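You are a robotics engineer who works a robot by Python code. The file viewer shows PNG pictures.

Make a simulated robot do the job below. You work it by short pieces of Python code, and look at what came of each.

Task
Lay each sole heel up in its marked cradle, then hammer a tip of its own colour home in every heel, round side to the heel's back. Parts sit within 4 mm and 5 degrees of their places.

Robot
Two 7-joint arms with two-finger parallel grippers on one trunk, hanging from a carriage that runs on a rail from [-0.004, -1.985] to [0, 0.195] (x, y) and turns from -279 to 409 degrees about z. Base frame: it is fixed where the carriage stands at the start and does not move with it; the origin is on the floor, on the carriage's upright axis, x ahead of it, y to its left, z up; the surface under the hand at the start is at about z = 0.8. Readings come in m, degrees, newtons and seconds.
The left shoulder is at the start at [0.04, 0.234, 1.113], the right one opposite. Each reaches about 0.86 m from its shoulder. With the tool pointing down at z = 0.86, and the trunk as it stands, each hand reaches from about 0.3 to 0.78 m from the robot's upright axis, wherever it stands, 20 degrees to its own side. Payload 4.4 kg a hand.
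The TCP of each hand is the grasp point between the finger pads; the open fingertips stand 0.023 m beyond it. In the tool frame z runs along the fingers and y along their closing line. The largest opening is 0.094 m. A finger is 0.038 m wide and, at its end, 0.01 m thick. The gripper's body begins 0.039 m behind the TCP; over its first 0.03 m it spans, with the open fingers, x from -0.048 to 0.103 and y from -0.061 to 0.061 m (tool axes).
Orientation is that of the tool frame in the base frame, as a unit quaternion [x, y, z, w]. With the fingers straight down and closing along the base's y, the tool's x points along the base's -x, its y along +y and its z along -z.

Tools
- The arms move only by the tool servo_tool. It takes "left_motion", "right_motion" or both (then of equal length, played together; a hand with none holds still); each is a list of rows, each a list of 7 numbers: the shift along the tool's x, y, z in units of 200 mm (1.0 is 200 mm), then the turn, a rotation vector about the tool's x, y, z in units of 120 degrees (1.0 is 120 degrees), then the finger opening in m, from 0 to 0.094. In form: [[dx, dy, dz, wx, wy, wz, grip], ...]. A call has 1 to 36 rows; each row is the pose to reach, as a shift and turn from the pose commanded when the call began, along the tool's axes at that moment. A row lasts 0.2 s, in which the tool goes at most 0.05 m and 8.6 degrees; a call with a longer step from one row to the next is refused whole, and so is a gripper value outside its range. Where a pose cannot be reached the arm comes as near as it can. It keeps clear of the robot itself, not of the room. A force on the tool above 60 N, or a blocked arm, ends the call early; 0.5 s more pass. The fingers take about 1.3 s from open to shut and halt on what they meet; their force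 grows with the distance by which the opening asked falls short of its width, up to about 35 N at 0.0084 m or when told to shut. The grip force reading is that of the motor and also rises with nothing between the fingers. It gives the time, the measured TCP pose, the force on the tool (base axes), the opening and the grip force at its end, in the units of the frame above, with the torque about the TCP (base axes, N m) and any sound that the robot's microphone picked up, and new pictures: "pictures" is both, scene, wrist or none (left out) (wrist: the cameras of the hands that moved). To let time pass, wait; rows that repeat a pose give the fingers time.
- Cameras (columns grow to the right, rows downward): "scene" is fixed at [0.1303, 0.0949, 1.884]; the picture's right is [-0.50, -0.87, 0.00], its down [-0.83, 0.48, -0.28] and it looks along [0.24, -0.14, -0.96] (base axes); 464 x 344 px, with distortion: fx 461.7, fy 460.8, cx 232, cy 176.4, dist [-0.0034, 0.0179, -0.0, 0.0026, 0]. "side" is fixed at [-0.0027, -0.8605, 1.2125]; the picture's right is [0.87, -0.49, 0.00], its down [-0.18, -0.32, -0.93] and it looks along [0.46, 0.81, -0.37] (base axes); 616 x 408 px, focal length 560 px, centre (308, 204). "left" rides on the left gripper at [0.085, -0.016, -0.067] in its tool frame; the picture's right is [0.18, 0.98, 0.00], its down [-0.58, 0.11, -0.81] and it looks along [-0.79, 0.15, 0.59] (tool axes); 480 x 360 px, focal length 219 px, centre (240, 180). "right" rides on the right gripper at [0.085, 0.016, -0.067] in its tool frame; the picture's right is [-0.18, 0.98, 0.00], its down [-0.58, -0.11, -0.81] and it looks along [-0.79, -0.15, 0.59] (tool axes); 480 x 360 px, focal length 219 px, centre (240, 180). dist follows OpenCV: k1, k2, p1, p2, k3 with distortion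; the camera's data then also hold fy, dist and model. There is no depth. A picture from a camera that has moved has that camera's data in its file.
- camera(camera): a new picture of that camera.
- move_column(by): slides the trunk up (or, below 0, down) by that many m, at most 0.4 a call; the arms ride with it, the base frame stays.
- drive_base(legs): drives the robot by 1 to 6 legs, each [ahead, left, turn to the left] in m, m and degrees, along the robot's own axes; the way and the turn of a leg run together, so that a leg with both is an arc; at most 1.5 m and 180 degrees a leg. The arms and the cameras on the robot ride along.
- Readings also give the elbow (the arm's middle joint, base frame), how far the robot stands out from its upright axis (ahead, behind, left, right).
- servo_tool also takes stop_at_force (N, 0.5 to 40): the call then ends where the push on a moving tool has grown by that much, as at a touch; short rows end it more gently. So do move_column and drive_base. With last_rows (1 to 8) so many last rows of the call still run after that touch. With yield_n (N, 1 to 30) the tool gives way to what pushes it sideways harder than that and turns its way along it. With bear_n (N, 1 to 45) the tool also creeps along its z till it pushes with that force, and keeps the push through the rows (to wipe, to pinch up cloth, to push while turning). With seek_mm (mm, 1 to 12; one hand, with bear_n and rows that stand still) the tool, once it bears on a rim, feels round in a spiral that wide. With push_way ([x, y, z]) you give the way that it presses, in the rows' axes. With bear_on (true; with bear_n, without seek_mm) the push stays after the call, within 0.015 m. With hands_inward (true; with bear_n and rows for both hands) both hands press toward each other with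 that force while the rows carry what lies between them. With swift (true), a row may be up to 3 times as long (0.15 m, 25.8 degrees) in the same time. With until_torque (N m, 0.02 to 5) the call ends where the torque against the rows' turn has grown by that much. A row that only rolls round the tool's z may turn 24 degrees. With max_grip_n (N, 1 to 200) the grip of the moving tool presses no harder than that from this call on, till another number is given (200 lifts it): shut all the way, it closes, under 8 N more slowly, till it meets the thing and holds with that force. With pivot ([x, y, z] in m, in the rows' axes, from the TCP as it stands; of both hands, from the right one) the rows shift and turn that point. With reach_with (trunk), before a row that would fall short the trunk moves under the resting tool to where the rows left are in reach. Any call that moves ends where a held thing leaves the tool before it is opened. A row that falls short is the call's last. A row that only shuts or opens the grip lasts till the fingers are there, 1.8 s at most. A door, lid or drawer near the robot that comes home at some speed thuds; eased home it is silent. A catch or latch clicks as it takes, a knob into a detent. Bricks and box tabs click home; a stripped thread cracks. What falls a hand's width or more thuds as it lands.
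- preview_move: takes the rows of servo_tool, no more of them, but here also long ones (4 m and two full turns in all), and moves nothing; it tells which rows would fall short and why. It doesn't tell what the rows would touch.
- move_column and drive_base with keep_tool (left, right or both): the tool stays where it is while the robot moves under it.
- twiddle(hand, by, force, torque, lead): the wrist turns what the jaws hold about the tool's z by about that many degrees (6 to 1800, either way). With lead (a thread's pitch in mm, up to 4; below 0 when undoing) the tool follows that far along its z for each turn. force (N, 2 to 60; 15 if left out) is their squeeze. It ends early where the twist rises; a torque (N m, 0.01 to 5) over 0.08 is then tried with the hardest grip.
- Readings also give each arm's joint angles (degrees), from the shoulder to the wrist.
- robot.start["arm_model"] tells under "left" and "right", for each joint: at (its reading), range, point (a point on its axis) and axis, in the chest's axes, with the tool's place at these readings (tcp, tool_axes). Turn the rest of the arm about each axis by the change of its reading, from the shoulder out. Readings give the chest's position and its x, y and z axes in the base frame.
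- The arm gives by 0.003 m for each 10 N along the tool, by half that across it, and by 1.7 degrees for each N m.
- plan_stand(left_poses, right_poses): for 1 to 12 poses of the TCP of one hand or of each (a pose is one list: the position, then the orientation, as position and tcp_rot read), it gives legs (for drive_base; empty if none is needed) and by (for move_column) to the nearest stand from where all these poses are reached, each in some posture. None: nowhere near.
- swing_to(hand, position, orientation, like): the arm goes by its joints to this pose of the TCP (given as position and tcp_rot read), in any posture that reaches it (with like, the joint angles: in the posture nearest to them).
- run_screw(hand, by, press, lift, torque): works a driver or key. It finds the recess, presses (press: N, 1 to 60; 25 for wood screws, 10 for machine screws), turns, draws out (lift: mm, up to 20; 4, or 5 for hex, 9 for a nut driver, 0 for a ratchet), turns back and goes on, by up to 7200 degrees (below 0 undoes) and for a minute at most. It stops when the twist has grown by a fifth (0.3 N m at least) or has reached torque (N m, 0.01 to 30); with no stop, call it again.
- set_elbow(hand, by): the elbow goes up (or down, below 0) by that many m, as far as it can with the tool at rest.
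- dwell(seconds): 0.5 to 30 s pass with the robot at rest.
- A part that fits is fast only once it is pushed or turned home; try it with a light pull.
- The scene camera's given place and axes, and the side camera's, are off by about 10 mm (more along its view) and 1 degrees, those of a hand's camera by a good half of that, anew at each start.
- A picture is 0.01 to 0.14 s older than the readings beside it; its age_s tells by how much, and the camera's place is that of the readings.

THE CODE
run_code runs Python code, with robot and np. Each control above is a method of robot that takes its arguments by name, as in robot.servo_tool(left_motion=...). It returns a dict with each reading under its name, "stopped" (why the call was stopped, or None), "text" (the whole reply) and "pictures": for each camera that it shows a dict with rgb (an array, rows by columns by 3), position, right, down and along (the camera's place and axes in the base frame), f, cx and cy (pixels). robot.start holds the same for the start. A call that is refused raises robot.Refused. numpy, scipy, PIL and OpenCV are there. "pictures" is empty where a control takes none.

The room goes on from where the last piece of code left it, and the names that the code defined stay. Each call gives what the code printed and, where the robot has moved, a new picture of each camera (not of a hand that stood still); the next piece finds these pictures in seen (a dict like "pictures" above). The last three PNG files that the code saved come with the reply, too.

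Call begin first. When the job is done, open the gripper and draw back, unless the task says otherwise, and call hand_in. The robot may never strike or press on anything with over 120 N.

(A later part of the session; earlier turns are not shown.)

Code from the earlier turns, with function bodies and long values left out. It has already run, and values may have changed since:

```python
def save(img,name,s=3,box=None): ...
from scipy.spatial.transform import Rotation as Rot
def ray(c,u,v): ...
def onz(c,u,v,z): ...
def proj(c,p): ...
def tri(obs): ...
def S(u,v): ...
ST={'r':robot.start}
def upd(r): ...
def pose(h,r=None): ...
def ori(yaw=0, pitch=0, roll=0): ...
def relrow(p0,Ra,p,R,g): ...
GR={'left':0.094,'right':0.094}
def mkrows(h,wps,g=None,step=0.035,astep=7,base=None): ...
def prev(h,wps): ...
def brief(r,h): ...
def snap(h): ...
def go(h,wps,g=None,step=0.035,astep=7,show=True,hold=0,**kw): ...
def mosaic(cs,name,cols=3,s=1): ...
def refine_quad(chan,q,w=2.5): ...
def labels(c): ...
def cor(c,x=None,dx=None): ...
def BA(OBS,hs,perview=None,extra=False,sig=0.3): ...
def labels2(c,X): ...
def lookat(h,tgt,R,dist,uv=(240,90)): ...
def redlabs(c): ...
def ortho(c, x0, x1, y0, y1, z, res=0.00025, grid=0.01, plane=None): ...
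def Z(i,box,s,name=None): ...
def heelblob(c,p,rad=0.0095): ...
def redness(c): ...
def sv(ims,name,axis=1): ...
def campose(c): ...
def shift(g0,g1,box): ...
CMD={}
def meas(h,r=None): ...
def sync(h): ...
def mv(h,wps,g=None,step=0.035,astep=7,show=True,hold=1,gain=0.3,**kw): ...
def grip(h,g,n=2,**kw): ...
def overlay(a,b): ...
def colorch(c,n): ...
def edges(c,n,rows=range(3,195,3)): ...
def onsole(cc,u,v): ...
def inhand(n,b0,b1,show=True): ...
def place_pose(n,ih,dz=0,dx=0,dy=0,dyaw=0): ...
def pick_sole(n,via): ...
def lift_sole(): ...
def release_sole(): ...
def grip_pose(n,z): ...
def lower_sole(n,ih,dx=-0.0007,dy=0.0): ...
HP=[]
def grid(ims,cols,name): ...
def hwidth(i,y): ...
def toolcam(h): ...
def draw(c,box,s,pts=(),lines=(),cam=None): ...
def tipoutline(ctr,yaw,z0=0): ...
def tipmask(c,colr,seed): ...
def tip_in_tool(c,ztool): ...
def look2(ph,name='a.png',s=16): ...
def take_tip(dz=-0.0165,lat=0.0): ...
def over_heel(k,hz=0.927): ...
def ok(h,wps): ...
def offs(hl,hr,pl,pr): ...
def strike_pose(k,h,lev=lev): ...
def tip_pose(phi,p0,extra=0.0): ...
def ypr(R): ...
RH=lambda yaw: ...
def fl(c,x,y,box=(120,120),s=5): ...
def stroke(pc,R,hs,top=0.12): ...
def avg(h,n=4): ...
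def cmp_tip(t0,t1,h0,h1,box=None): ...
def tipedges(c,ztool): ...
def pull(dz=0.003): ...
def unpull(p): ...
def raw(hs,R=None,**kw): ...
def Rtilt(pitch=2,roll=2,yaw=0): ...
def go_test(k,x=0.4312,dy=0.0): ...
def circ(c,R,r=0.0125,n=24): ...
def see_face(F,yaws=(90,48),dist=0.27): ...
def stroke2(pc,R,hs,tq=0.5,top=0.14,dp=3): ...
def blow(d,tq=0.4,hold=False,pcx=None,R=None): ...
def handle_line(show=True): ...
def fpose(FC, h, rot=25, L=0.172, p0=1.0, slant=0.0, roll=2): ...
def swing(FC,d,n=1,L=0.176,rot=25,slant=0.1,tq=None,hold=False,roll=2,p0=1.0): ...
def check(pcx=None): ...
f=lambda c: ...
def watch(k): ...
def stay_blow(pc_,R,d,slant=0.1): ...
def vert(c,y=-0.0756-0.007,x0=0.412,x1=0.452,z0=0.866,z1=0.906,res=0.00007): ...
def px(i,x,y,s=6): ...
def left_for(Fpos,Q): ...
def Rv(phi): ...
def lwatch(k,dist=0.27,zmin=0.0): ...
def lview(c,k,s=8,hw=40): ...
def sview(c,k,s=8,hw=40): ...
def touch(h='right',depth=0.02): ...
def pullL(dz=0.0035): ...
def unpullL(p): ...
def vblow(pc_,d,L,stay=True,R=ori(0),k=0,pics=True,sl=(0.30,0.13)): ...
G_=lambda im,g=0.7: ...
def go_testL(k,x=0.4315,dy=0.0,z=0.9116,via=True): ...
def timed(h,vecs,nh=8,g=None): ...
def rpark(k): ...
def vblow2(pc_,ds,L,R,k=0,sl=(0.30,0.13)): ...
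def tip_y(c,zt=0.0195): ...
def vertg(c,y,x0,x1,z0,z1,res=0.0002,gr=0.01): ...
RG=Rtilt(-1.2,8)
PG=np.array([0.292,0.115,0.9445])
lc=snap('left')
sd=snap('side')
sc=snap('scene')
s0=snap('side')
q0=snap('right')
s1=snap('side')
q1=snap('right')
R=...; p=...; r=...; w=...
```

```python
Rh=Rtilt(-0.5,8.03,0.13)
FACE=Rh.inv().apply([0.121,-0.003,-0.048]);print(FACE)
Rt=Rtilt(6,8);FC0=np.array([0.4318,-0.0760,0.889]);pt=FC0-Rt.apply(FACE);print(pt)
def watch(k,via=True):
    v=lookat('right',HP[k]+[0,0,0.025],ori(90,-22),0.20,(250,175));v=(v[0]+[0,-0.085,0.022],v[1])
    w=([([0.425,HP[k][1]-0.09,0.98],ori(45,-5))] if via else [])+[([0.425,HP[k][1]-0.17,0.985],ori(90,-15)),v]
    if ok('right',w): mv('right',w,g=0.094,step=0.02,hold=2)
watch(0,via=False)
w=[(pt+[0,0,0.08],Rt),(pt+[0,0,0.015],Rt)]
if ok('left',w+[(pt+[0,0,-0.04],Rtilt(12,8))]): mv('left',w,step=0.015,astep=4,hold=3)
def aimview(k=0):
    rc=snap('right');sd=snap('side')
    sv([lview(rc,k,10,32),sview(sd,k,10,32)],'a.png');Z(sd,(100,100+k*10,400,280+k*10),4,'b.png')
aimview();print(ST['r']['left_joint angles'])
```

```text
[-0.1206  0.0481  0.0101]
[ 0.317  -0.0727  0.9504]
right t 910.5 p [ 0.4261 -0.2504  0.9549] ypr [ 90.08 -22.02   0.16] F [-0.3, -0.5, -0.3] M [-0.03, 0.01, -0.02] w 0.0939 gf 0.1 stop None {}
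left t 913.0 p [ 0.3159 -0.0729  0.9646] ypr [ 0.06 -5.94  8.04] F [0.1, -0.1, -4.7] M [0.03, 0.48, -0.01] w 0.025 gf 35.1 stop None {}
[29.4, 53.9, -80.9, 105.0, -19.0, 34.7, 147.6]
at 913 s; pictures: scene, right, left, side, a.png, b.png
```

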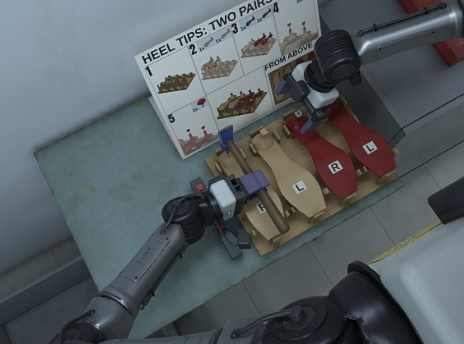

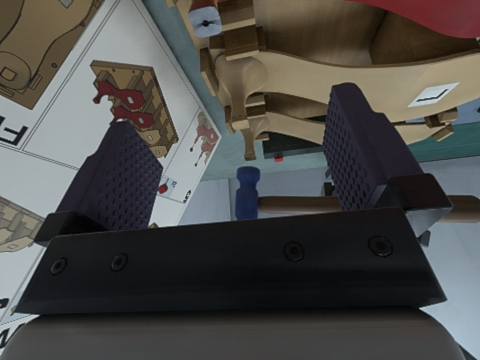

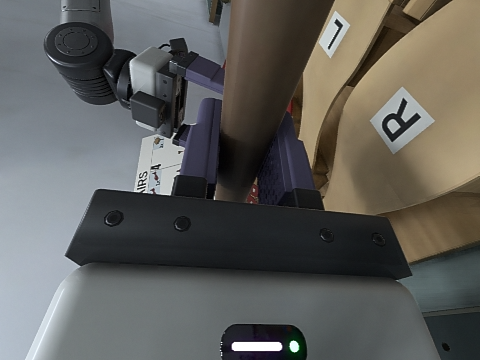

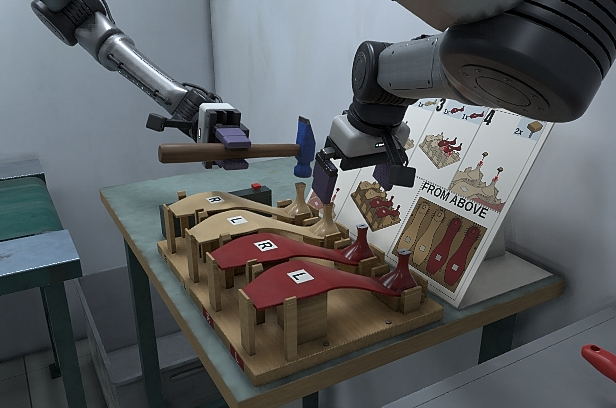

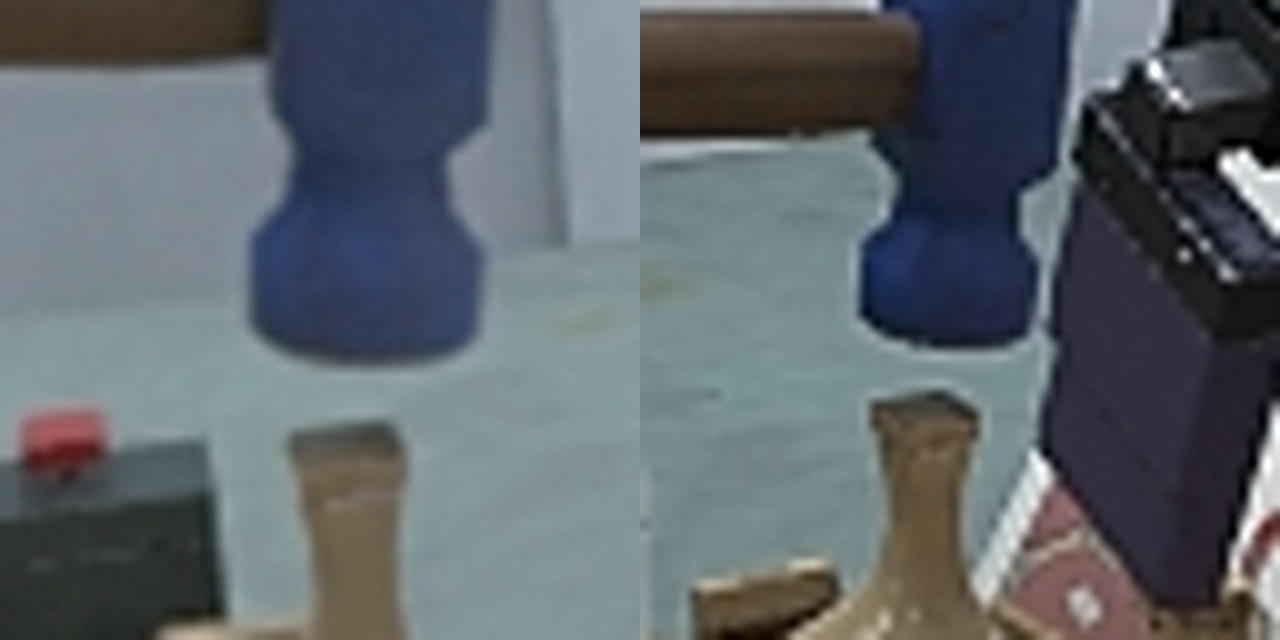

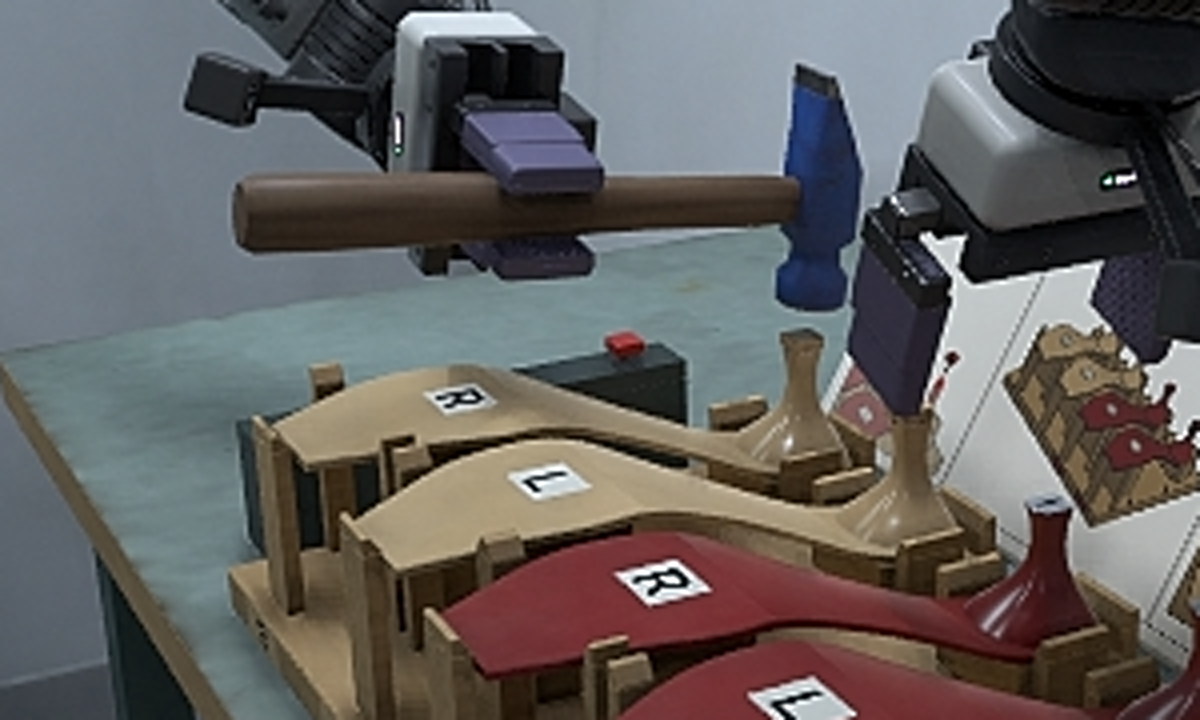

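```python
FACE=FACE+Rt.inv().apply([0.0045,-0.001,0]);pt=FC0-Rt.apply(FACE)
mv('left',[(pt+[0,0,0.008],Rt)],step=0.005,hold=2)
p,R=CMD['left']
r=mv('left',[(pt+[0,0,-0.006],Rt)],step=0.0006,stop_at_force=2,hold=1,gain=0)
print(pt,CMD['left'][0]);aimview()
lc=snap('left');Z(lc,(0,0,480,360),2.5,'c.png')
```

```text
left t 913.9 p [ 0.313  -0.0713  0.9582] ypr [ 0.04 -5.92  7.96] F [0.0, 0.4, -4.3] M [0.04, 0.51, 0.01] w 0.025 gf 34.9 stop None {}
left t 917.5 p [ 0.3127 -0.0717  0.9527] ypr [-0.03 -5.61  7.95] F [0.2, 0.1, -3.1] M [-0.03, 0.29, -0.09] w 0.025 gf 35.3 stop stopped in row 15 (left hand): the force on the tool changed by as much as was asked; the commanded pose now lies on the row's line, as far along as the tool got {}
[ 0.3125 -0.0717  0.9504] [ 0.3127 -0.0717  0.9527]
at 918 s; pictures: scene, left, side, a.png, b.png, c.png
```

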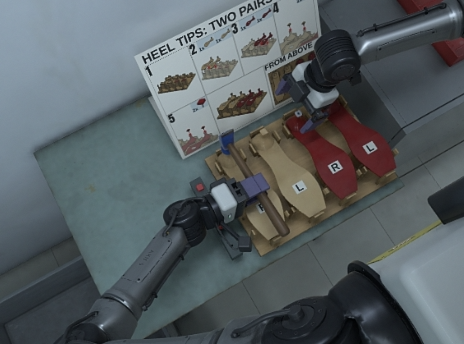

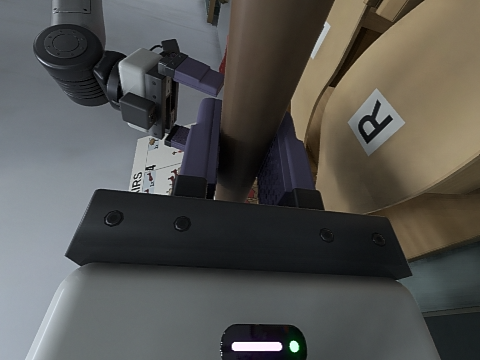

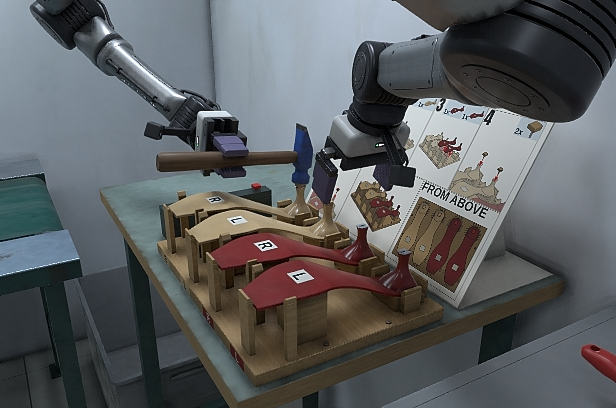

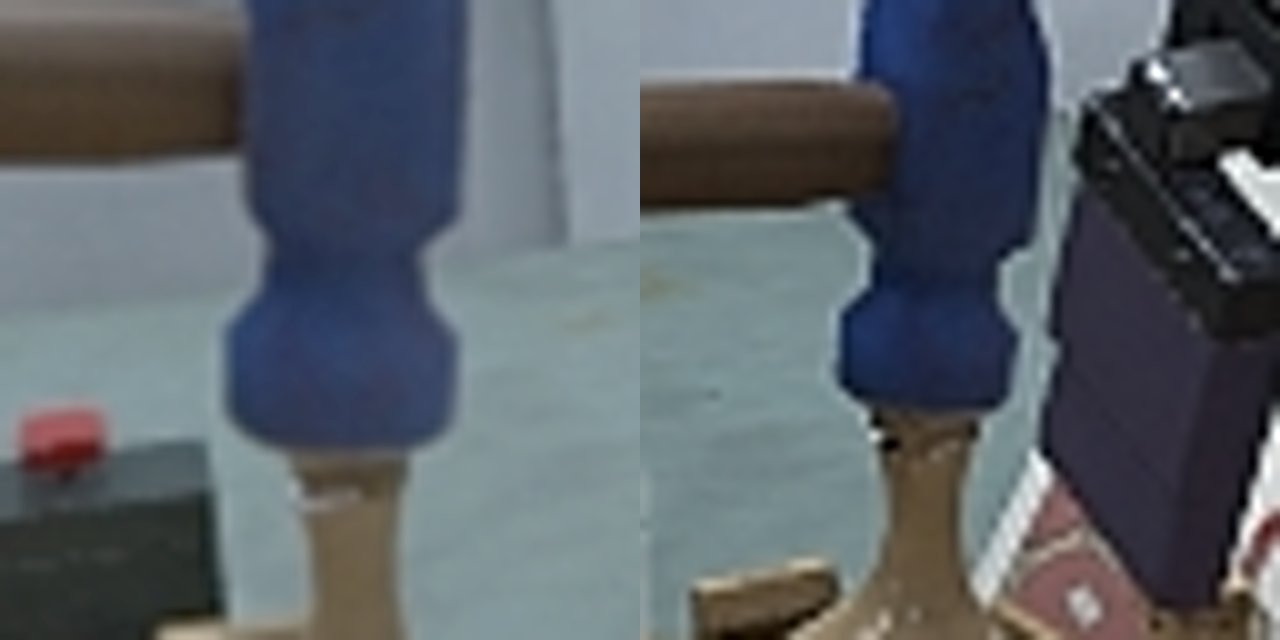

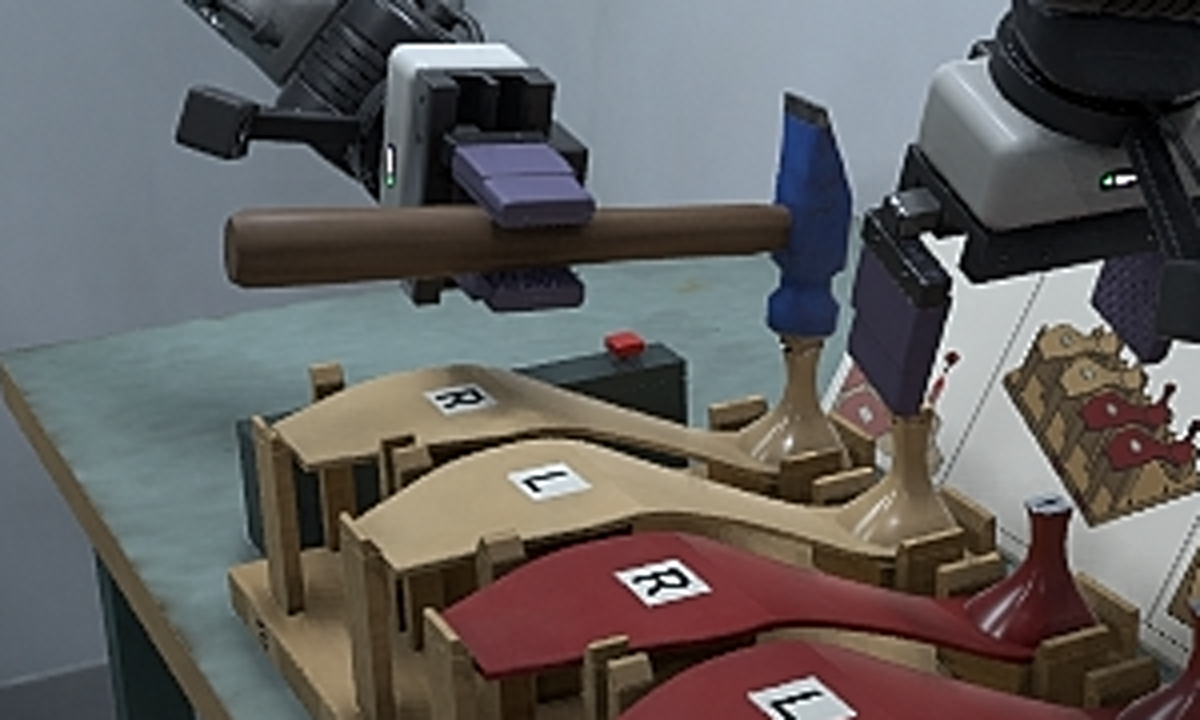

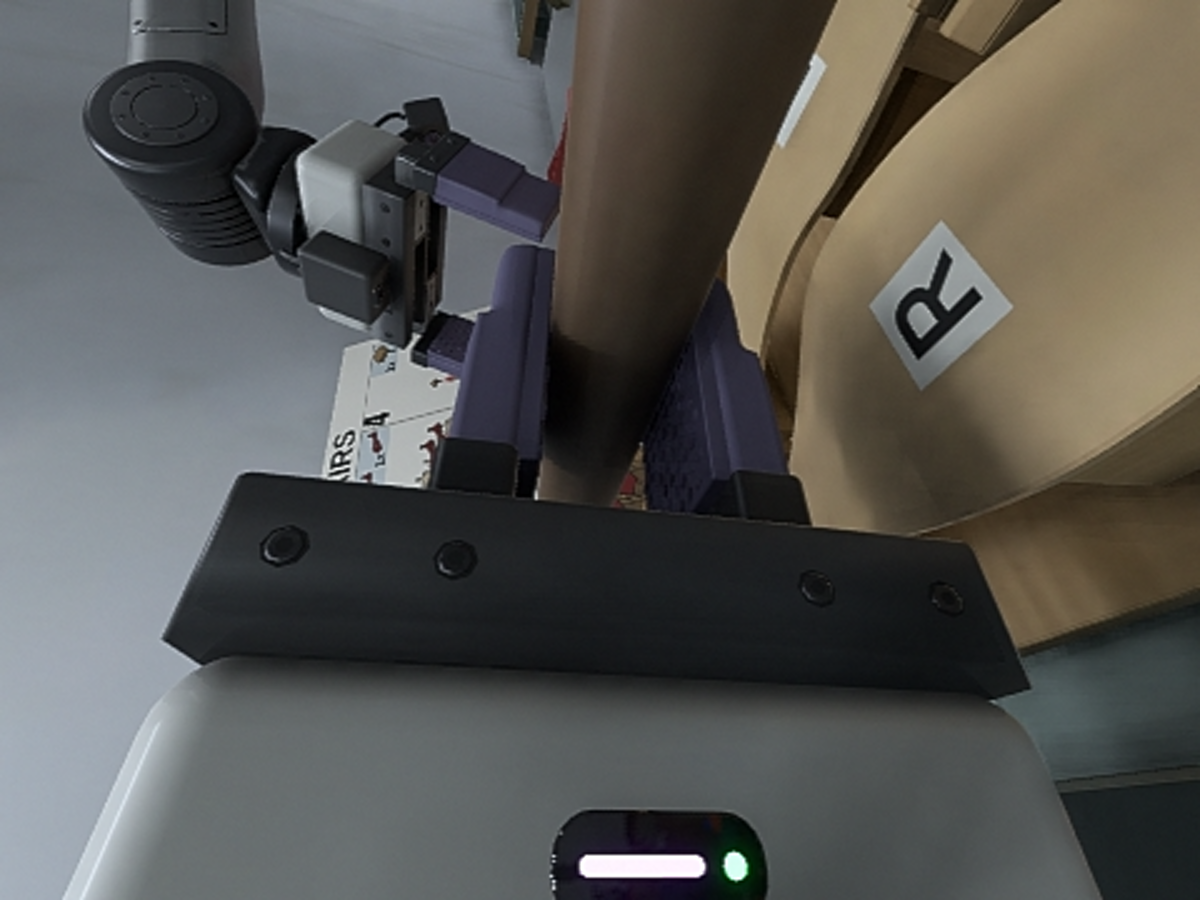

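```python
FACE=FACE+Rt.inv().apply([0,0,-0.003]);pt=FC0-Rt.apply(FACE);print(FACE,pt)
mv('left',[(pt+[0,0,0.08],Rt)],step=0.015,hold=2)
def swingL(rot=25,slant=0.1,d=0.04,p0=6,roll=8):
    L=0.21
    while True:
        a=fpose(FC0,L-d,rot,L,p0,slant,roll);b=fpose(FC0,-d,rot,L,p0,slant,roll)
        if np.linalg.norm(a[0]-b[0])<0.1485: return L
        L-=0.001
Lx=swingL();print(Lx)
a=fpose(FC0,Lx-0.045,25,Lx,6,0.1,8);b=fpose(FC0,-0.045,25,Lx,6,0.1,8);print(a[0],b[0],ok('left',[a,b,a]))
h0=snap('left');s0=snap('side');handle_line();import shutil;shutil.copy('b.png','c.png')
r=swing(FC0+[-0.002,0,0.06],0.04,L=Lx,p0=6,roll=8,slant=0.1)
check();h1=snap('left');s1=snap('side')
save(overlay(s0['rgb'],s1['rgb']),'a.png',6,(130,50,350,170))
```

```text
[-0.1254  0.0505  0.0114] [ 0.3125 -0.0717  0.9534]
left t 919.2 p [ 0.3119 -0.0722  1.0323] ypr [ 0.14 -6.38  7.85] F [0.2, -1.1, -4.7] M [0.03, 0.54, 0.04] w 0.025 gf 35.6 stop None {}
0.19999999999999998
[ 0.2979 -0.0872  1.0652] [ 0.3194 -0.0672  0.9198] True
left t 922.5 p [ 0.2945 -0.09    1.1282] ypr [ 0.09 13.93  7.76] F [0.9, 0.8, -4.6] M [0.02, 0.51, 0.01] w 0.025 gf 34.9 stop None
left t 924.1 p [ 0.313  -0.071   1.0322] ypr [ 0.06 -6.11  8.12] F [-0.5, -0.3, -4.2] M [0.03, 0.49, 0.02] w 0.025 gf 35.2 stop None {}
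at 924 s; pictures: scene, left, side, c.png, b.png, a.png
```

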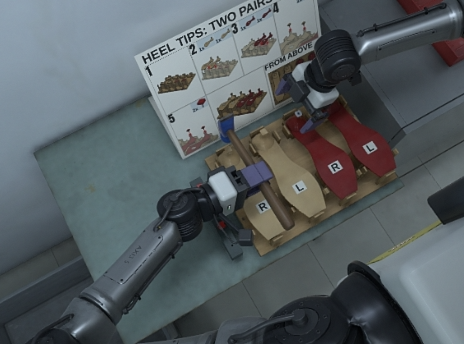

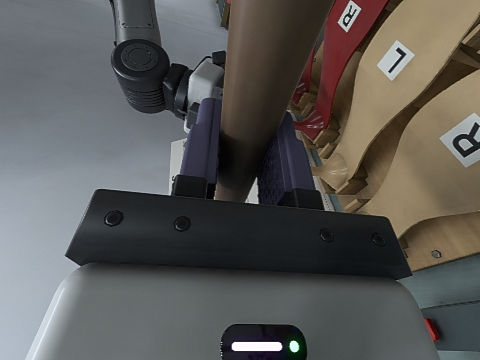

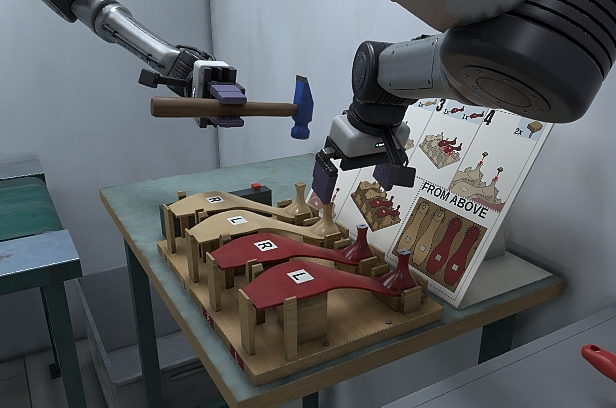

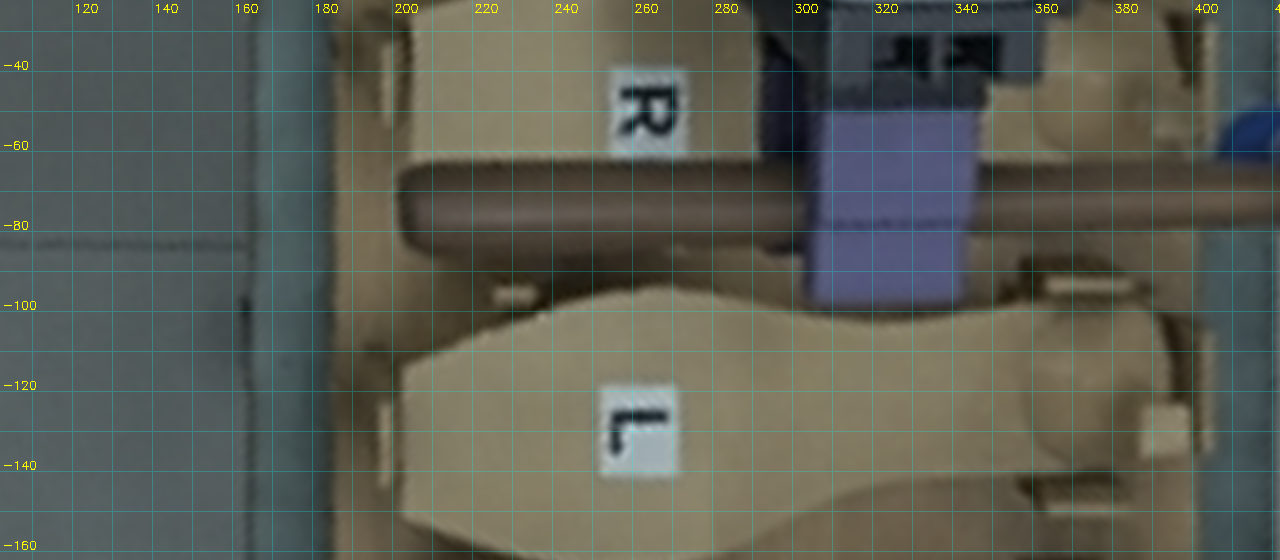

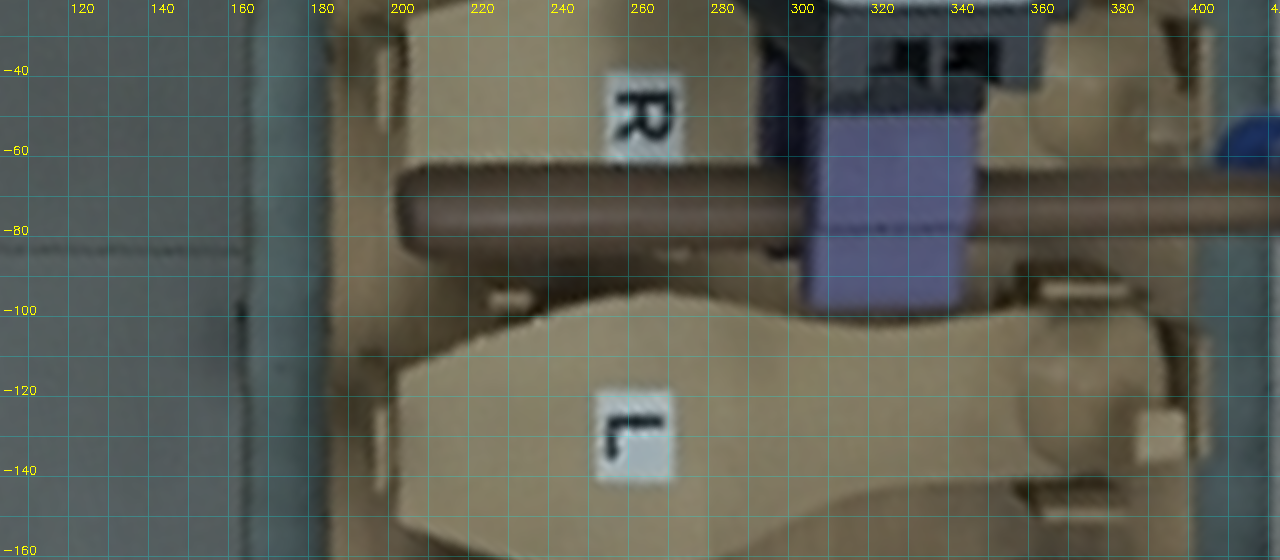

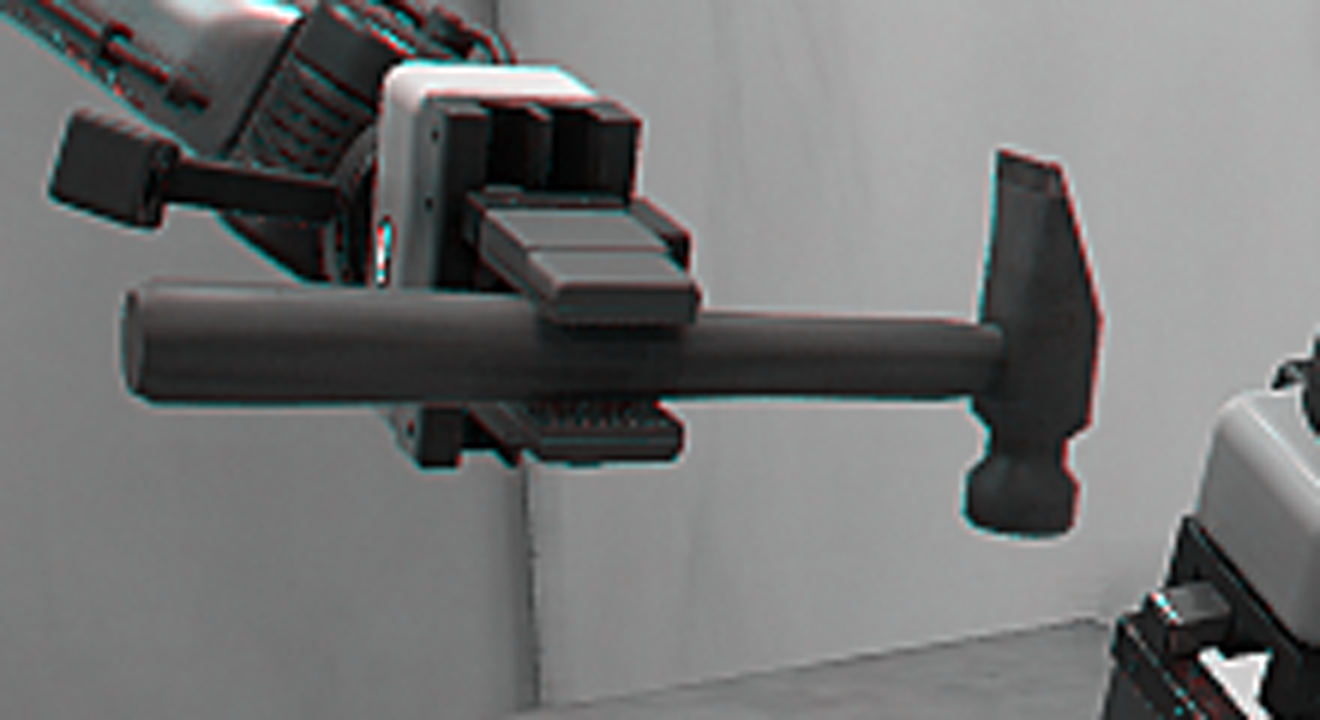

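```python
def hover(k=0,h=0.012):
    mv('left',[(pt+[0,0,0.06],Rt),(pt+[0,0,h],Rt)],step=0.015,astep=4,hold=3)
    aimview(k)
s0=snap('side')
r=swing(FC0+[-0.002,0,0],0.036,L=Lx,p0=6,roll=8,slant=0.1)
hover();s1=snap('side');save(overlay(s0['rgb'],s1['rgb']),'c.png',5,(140,160,400,290))
```

```text
left t 927.0 p [ 0.2978 -0.0867  1.0711] ypr [-0.05 14.5   7.84] F [0.3, -0.3, -4.9] M [0.0, 0.52, 0.01] w 0.025 gf 35.0 stop None
left t 930.0 p [ 0.3131 -0.0712  0.9663] ypr [ 0.28 -5.99  8.13] F [0.4, 0.2, -5.4] M [0.06, 0.51, -0.01] w 0.025 gf 34.9 stop None {}
at 930 s; pictures: scene, left, side, a.png, b.png, c.png
```

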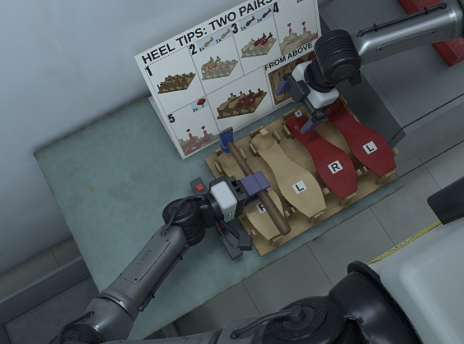

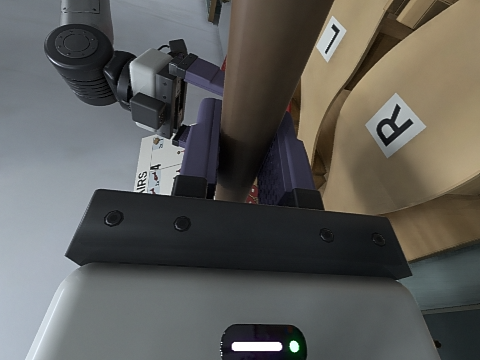

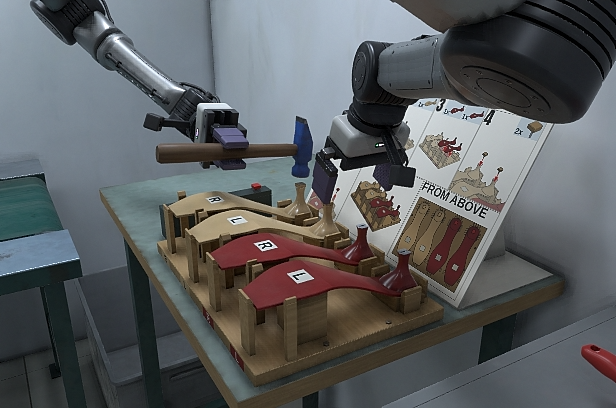

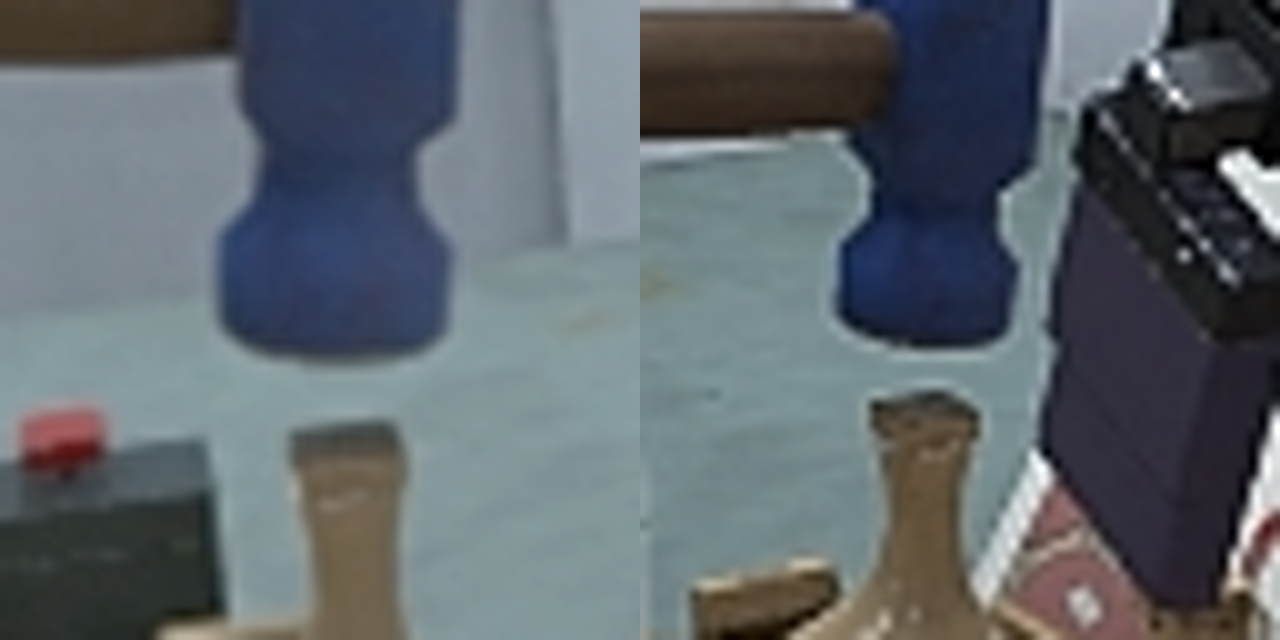

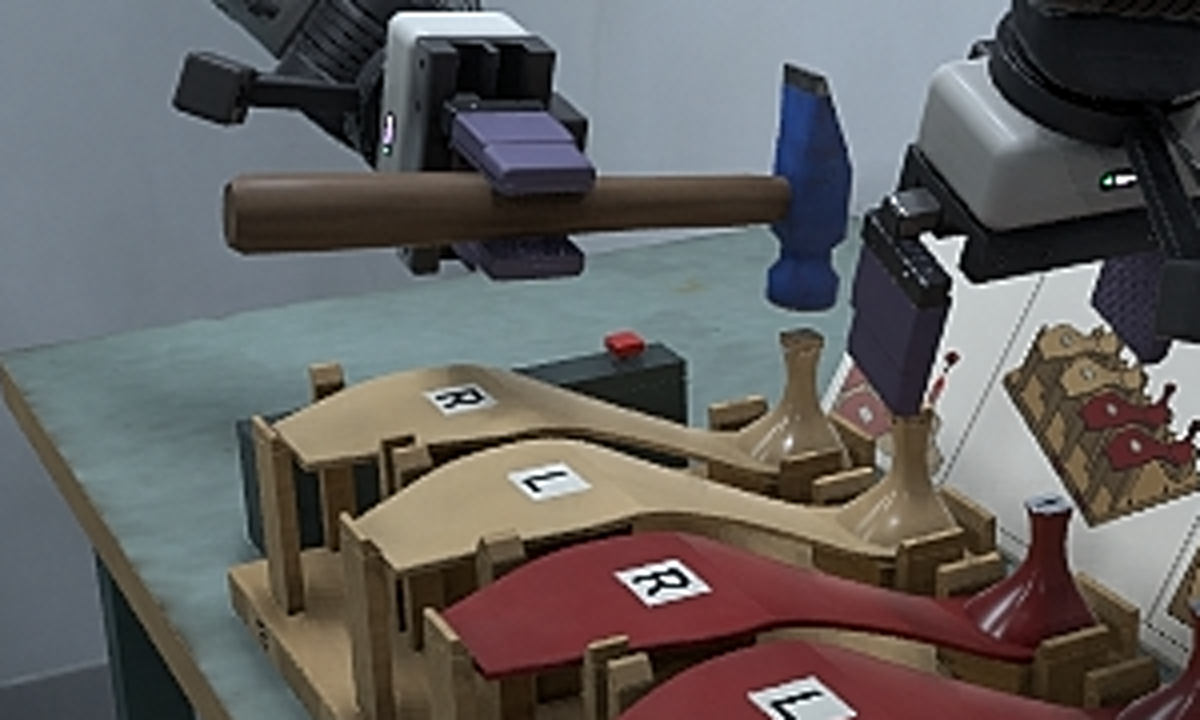

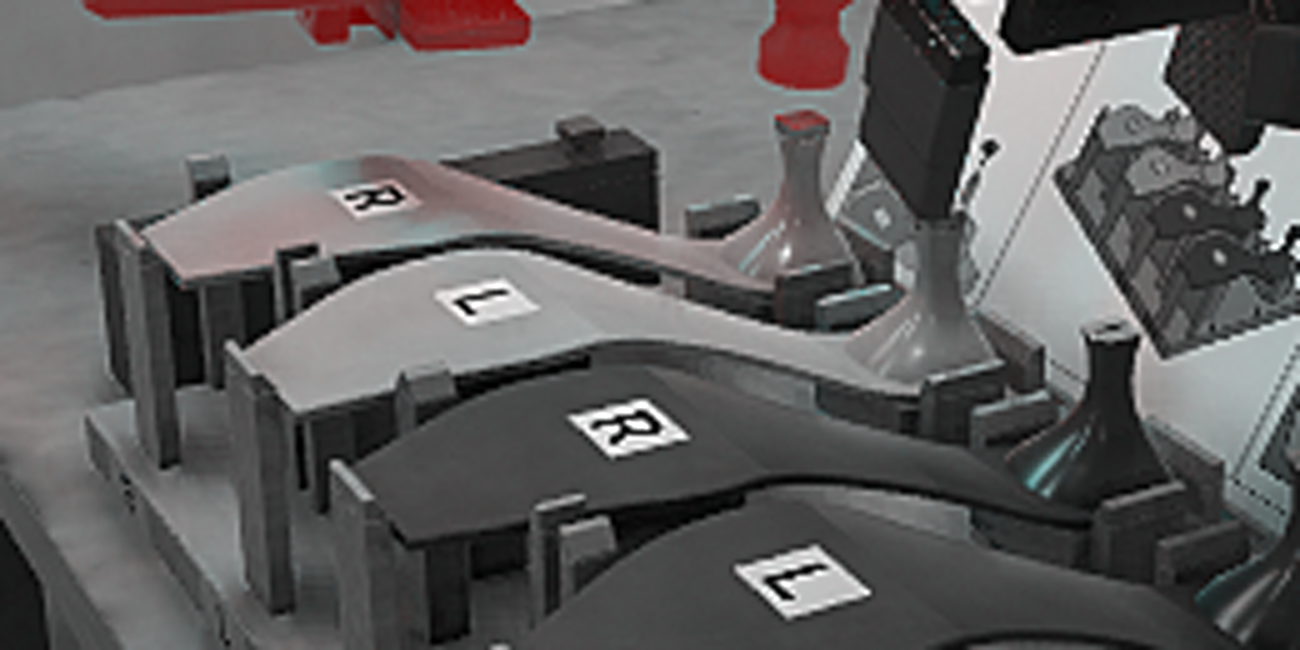

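```python
def sample(tq,d=0.036,up=0.07):
    FC=FC0+[0,0,up]
    a=fpose(FC,Lx-d,25,Lx,6,0.1,8);b=fpose(FC,-d,25,Lx,6,0.1,8)
    a2=(a[0],Rot.from_euler('y',-3,degrees=True)*a[1])
    mv('left',[a],step=0.02,astep=4,hold=3,show=False)
    q0,Ra=CMD['left'];t0=ST['r']['time']
    r=upd(robot.servo_tool(left_motion=[relrow(q0,Ra,*x,0.0) for x in(b,a,a2,a2)],swift=True,until_torque=tq))
    sync('left');p,R=CMD['left']
    print(tq,r['stopped'],'dt',round(r['time']-t0,2),'hand above aim',round(p[2]-b[0][2],4),'face above aim',round((p+R.apply(FACE))[2]-(FC[2]-d),4),'ypr',ypr(R),'aim',ypr(b[1]),'dxy',(p+R.apply(FACE)-FC)[:2])
for tq in(0.35,0.7): sample(tq)
```

```text
0.35 None dt 1.4 hand above aim 0.1473 face above aim 0.2089 ypr [-0.24 17.34  7.86] aim [  0.   -10.5    7.87] dxy [ 0.0008 -0.0186]
0.7 None dt 1.3 hand above aim 0.1439 face above aim 0.2066 ypr [ 0.12 17.77  7.53] aim [  0.   -10.5    7.87] dxy [ 0.0016 -0.0157]
at 936 s; pictures: scene, left, side
```

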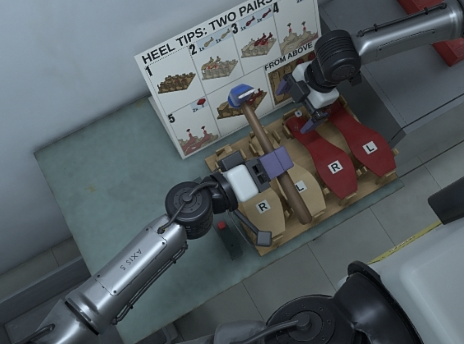

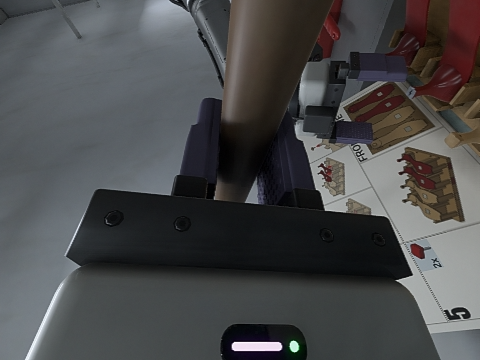

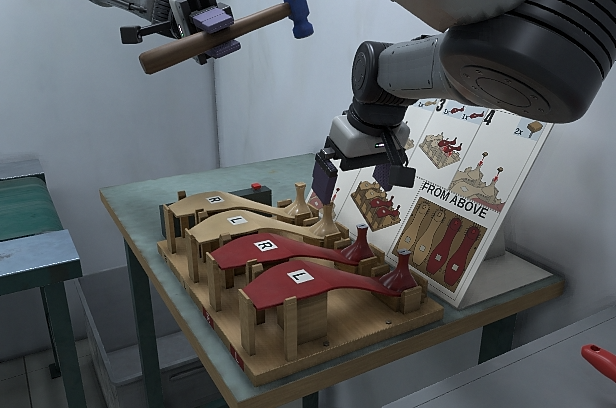

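```python
def sample2(tq,sign=-1,up=0.05,L=0.148,pre=0):
    b=pt+[0,0,up];a=b+[0,0,L]
    mv('left',[(a,Rt)],step=0.02,astep=4,hold=3,show=False)
    q0,Ra=CMD['left'];t0=upd(robot.dwell(seconds=0.5))['time'];R2=Rot.from_euler('y',3*sign,degrees=True)*Ra
    seq=[a]*pre+[b,a,a,a]
    r=upd(robot.servo_tool(left_motion=[relrow(q0,Ra,x,R2,0.0) for x in seq],swift=True,until_torque=tq))
    sync('left');p,R=CMD['left']
    print(tq,sign,(r['stopped'] or '')[:16],'dt',round(r['time']-t0,2),'hand above aim',round(p[2]-b[2],4),'ypr',ypr(R),'aim',ypr(R2),'dxy',(p-b)[:2])
for tq in(0.5,0.3,0.15): sample2(tq)
sample2(0.15,sign=1)
```

```text
0.5 -1  dt 1.6 hand above aim 0.1452 ypr [-0.21 -3.13  8.02] aim [ 0.   -3.02  7.93] dxy [-0.0011 -0.0013]
0.3 -1  dt 1.6 hand above aim 0.1512 ypr [ 0.19 -3.11  7.86] aim [ 0.02 -2.98  7.94] dxy [0.0021 0.0012]
0.15 -1 stopped in row 2 dt 1.1 hand above aim 0.0211 ypr [-0.18 -4.28  7.34] aim [-0.07 -2.94  8.06] dxy [-0.0003  0.0003]
0.15 1  dt 1.4 hand above aim 0.1457 ypr [ 0.08 -8.76  8.03] aim [ 0.08 -8.93  7.97] dxy [ 0.0014 -0.001 ]
at 949 s; pictures: scene, left, side
```

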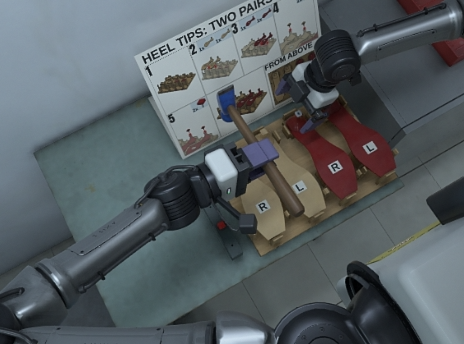

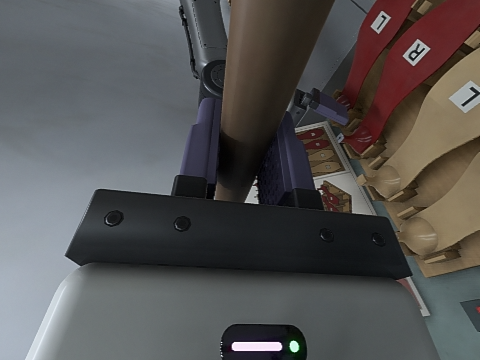

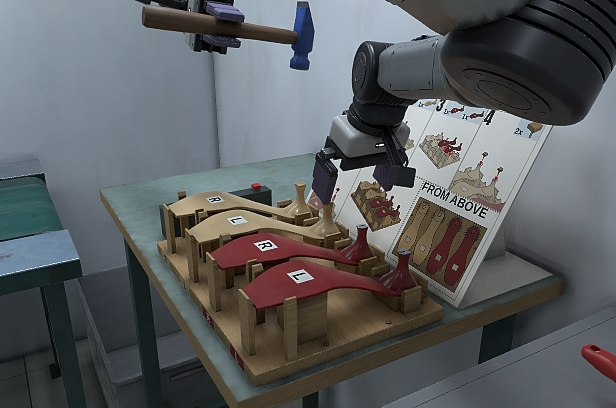

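```python
mv('left',[(pt+[0,0,0.1],Rt)],step=0.02,astep=4,hold=1)
s0=snap('side')
for d in(0.040,0.043,0.045):
    r=swing(FC0+[-0.002,0,0],d,L=swingL(d=d,p0=8),p0=8,roll=8,slant=0.1)
    if r['stopped'] or abs(r['left_grip_width']-0.025)>0.0004: break
hover();s1=snap('side');save(overlay(s0['rgb'],s1['rgb']),'c.png',5,(140,160,400,290))
```

```text
left t 950.9 p [ 0.3118 -0.0711  1.0548] ypr [-0.01 -6.    8.01] F [-0.4, 0.2, -4.4] M [-0.01, 0.52, -0.02] w 0.025 gf 35.0 stop None {}
left t 953.9 p [ 0.2928 -0.0856  1.0749] ypr [-0.11 12.12  7.74] F [0.2, -0.3, -3.5] M [0.01, 0.51, -0.02] w 0.025 gf 34.8 stop None
left t 956.2 p [ 0.294  -0.086   1.0689] ypr [-0.08 11.63  7.83] F [-0.4, 0.2, -5.1] M [0.04, 0.49, 0.01] w 0.025 gf 35.0 stop None
left t 958.1 p [ 0.2965 -0.085   1.0723] ypr [-0.15 11.38  7.84] F [0.6, -0.1, -4.3] M [0.0, 0.49, 0.02] w 0.025 gf 35.3 stop None
left t 960.6 p [ 0.3127 -0.0702  0.9664] ypr [-0.16 -6.04  7.99] F [0.8, -0.6, -4.2] M [-0.03, 0.45, 0.0] w 0.025 gf 34.7 stop None {}
at 961 s; pictures: scene, left, side, a.png, b.png, c.png
```

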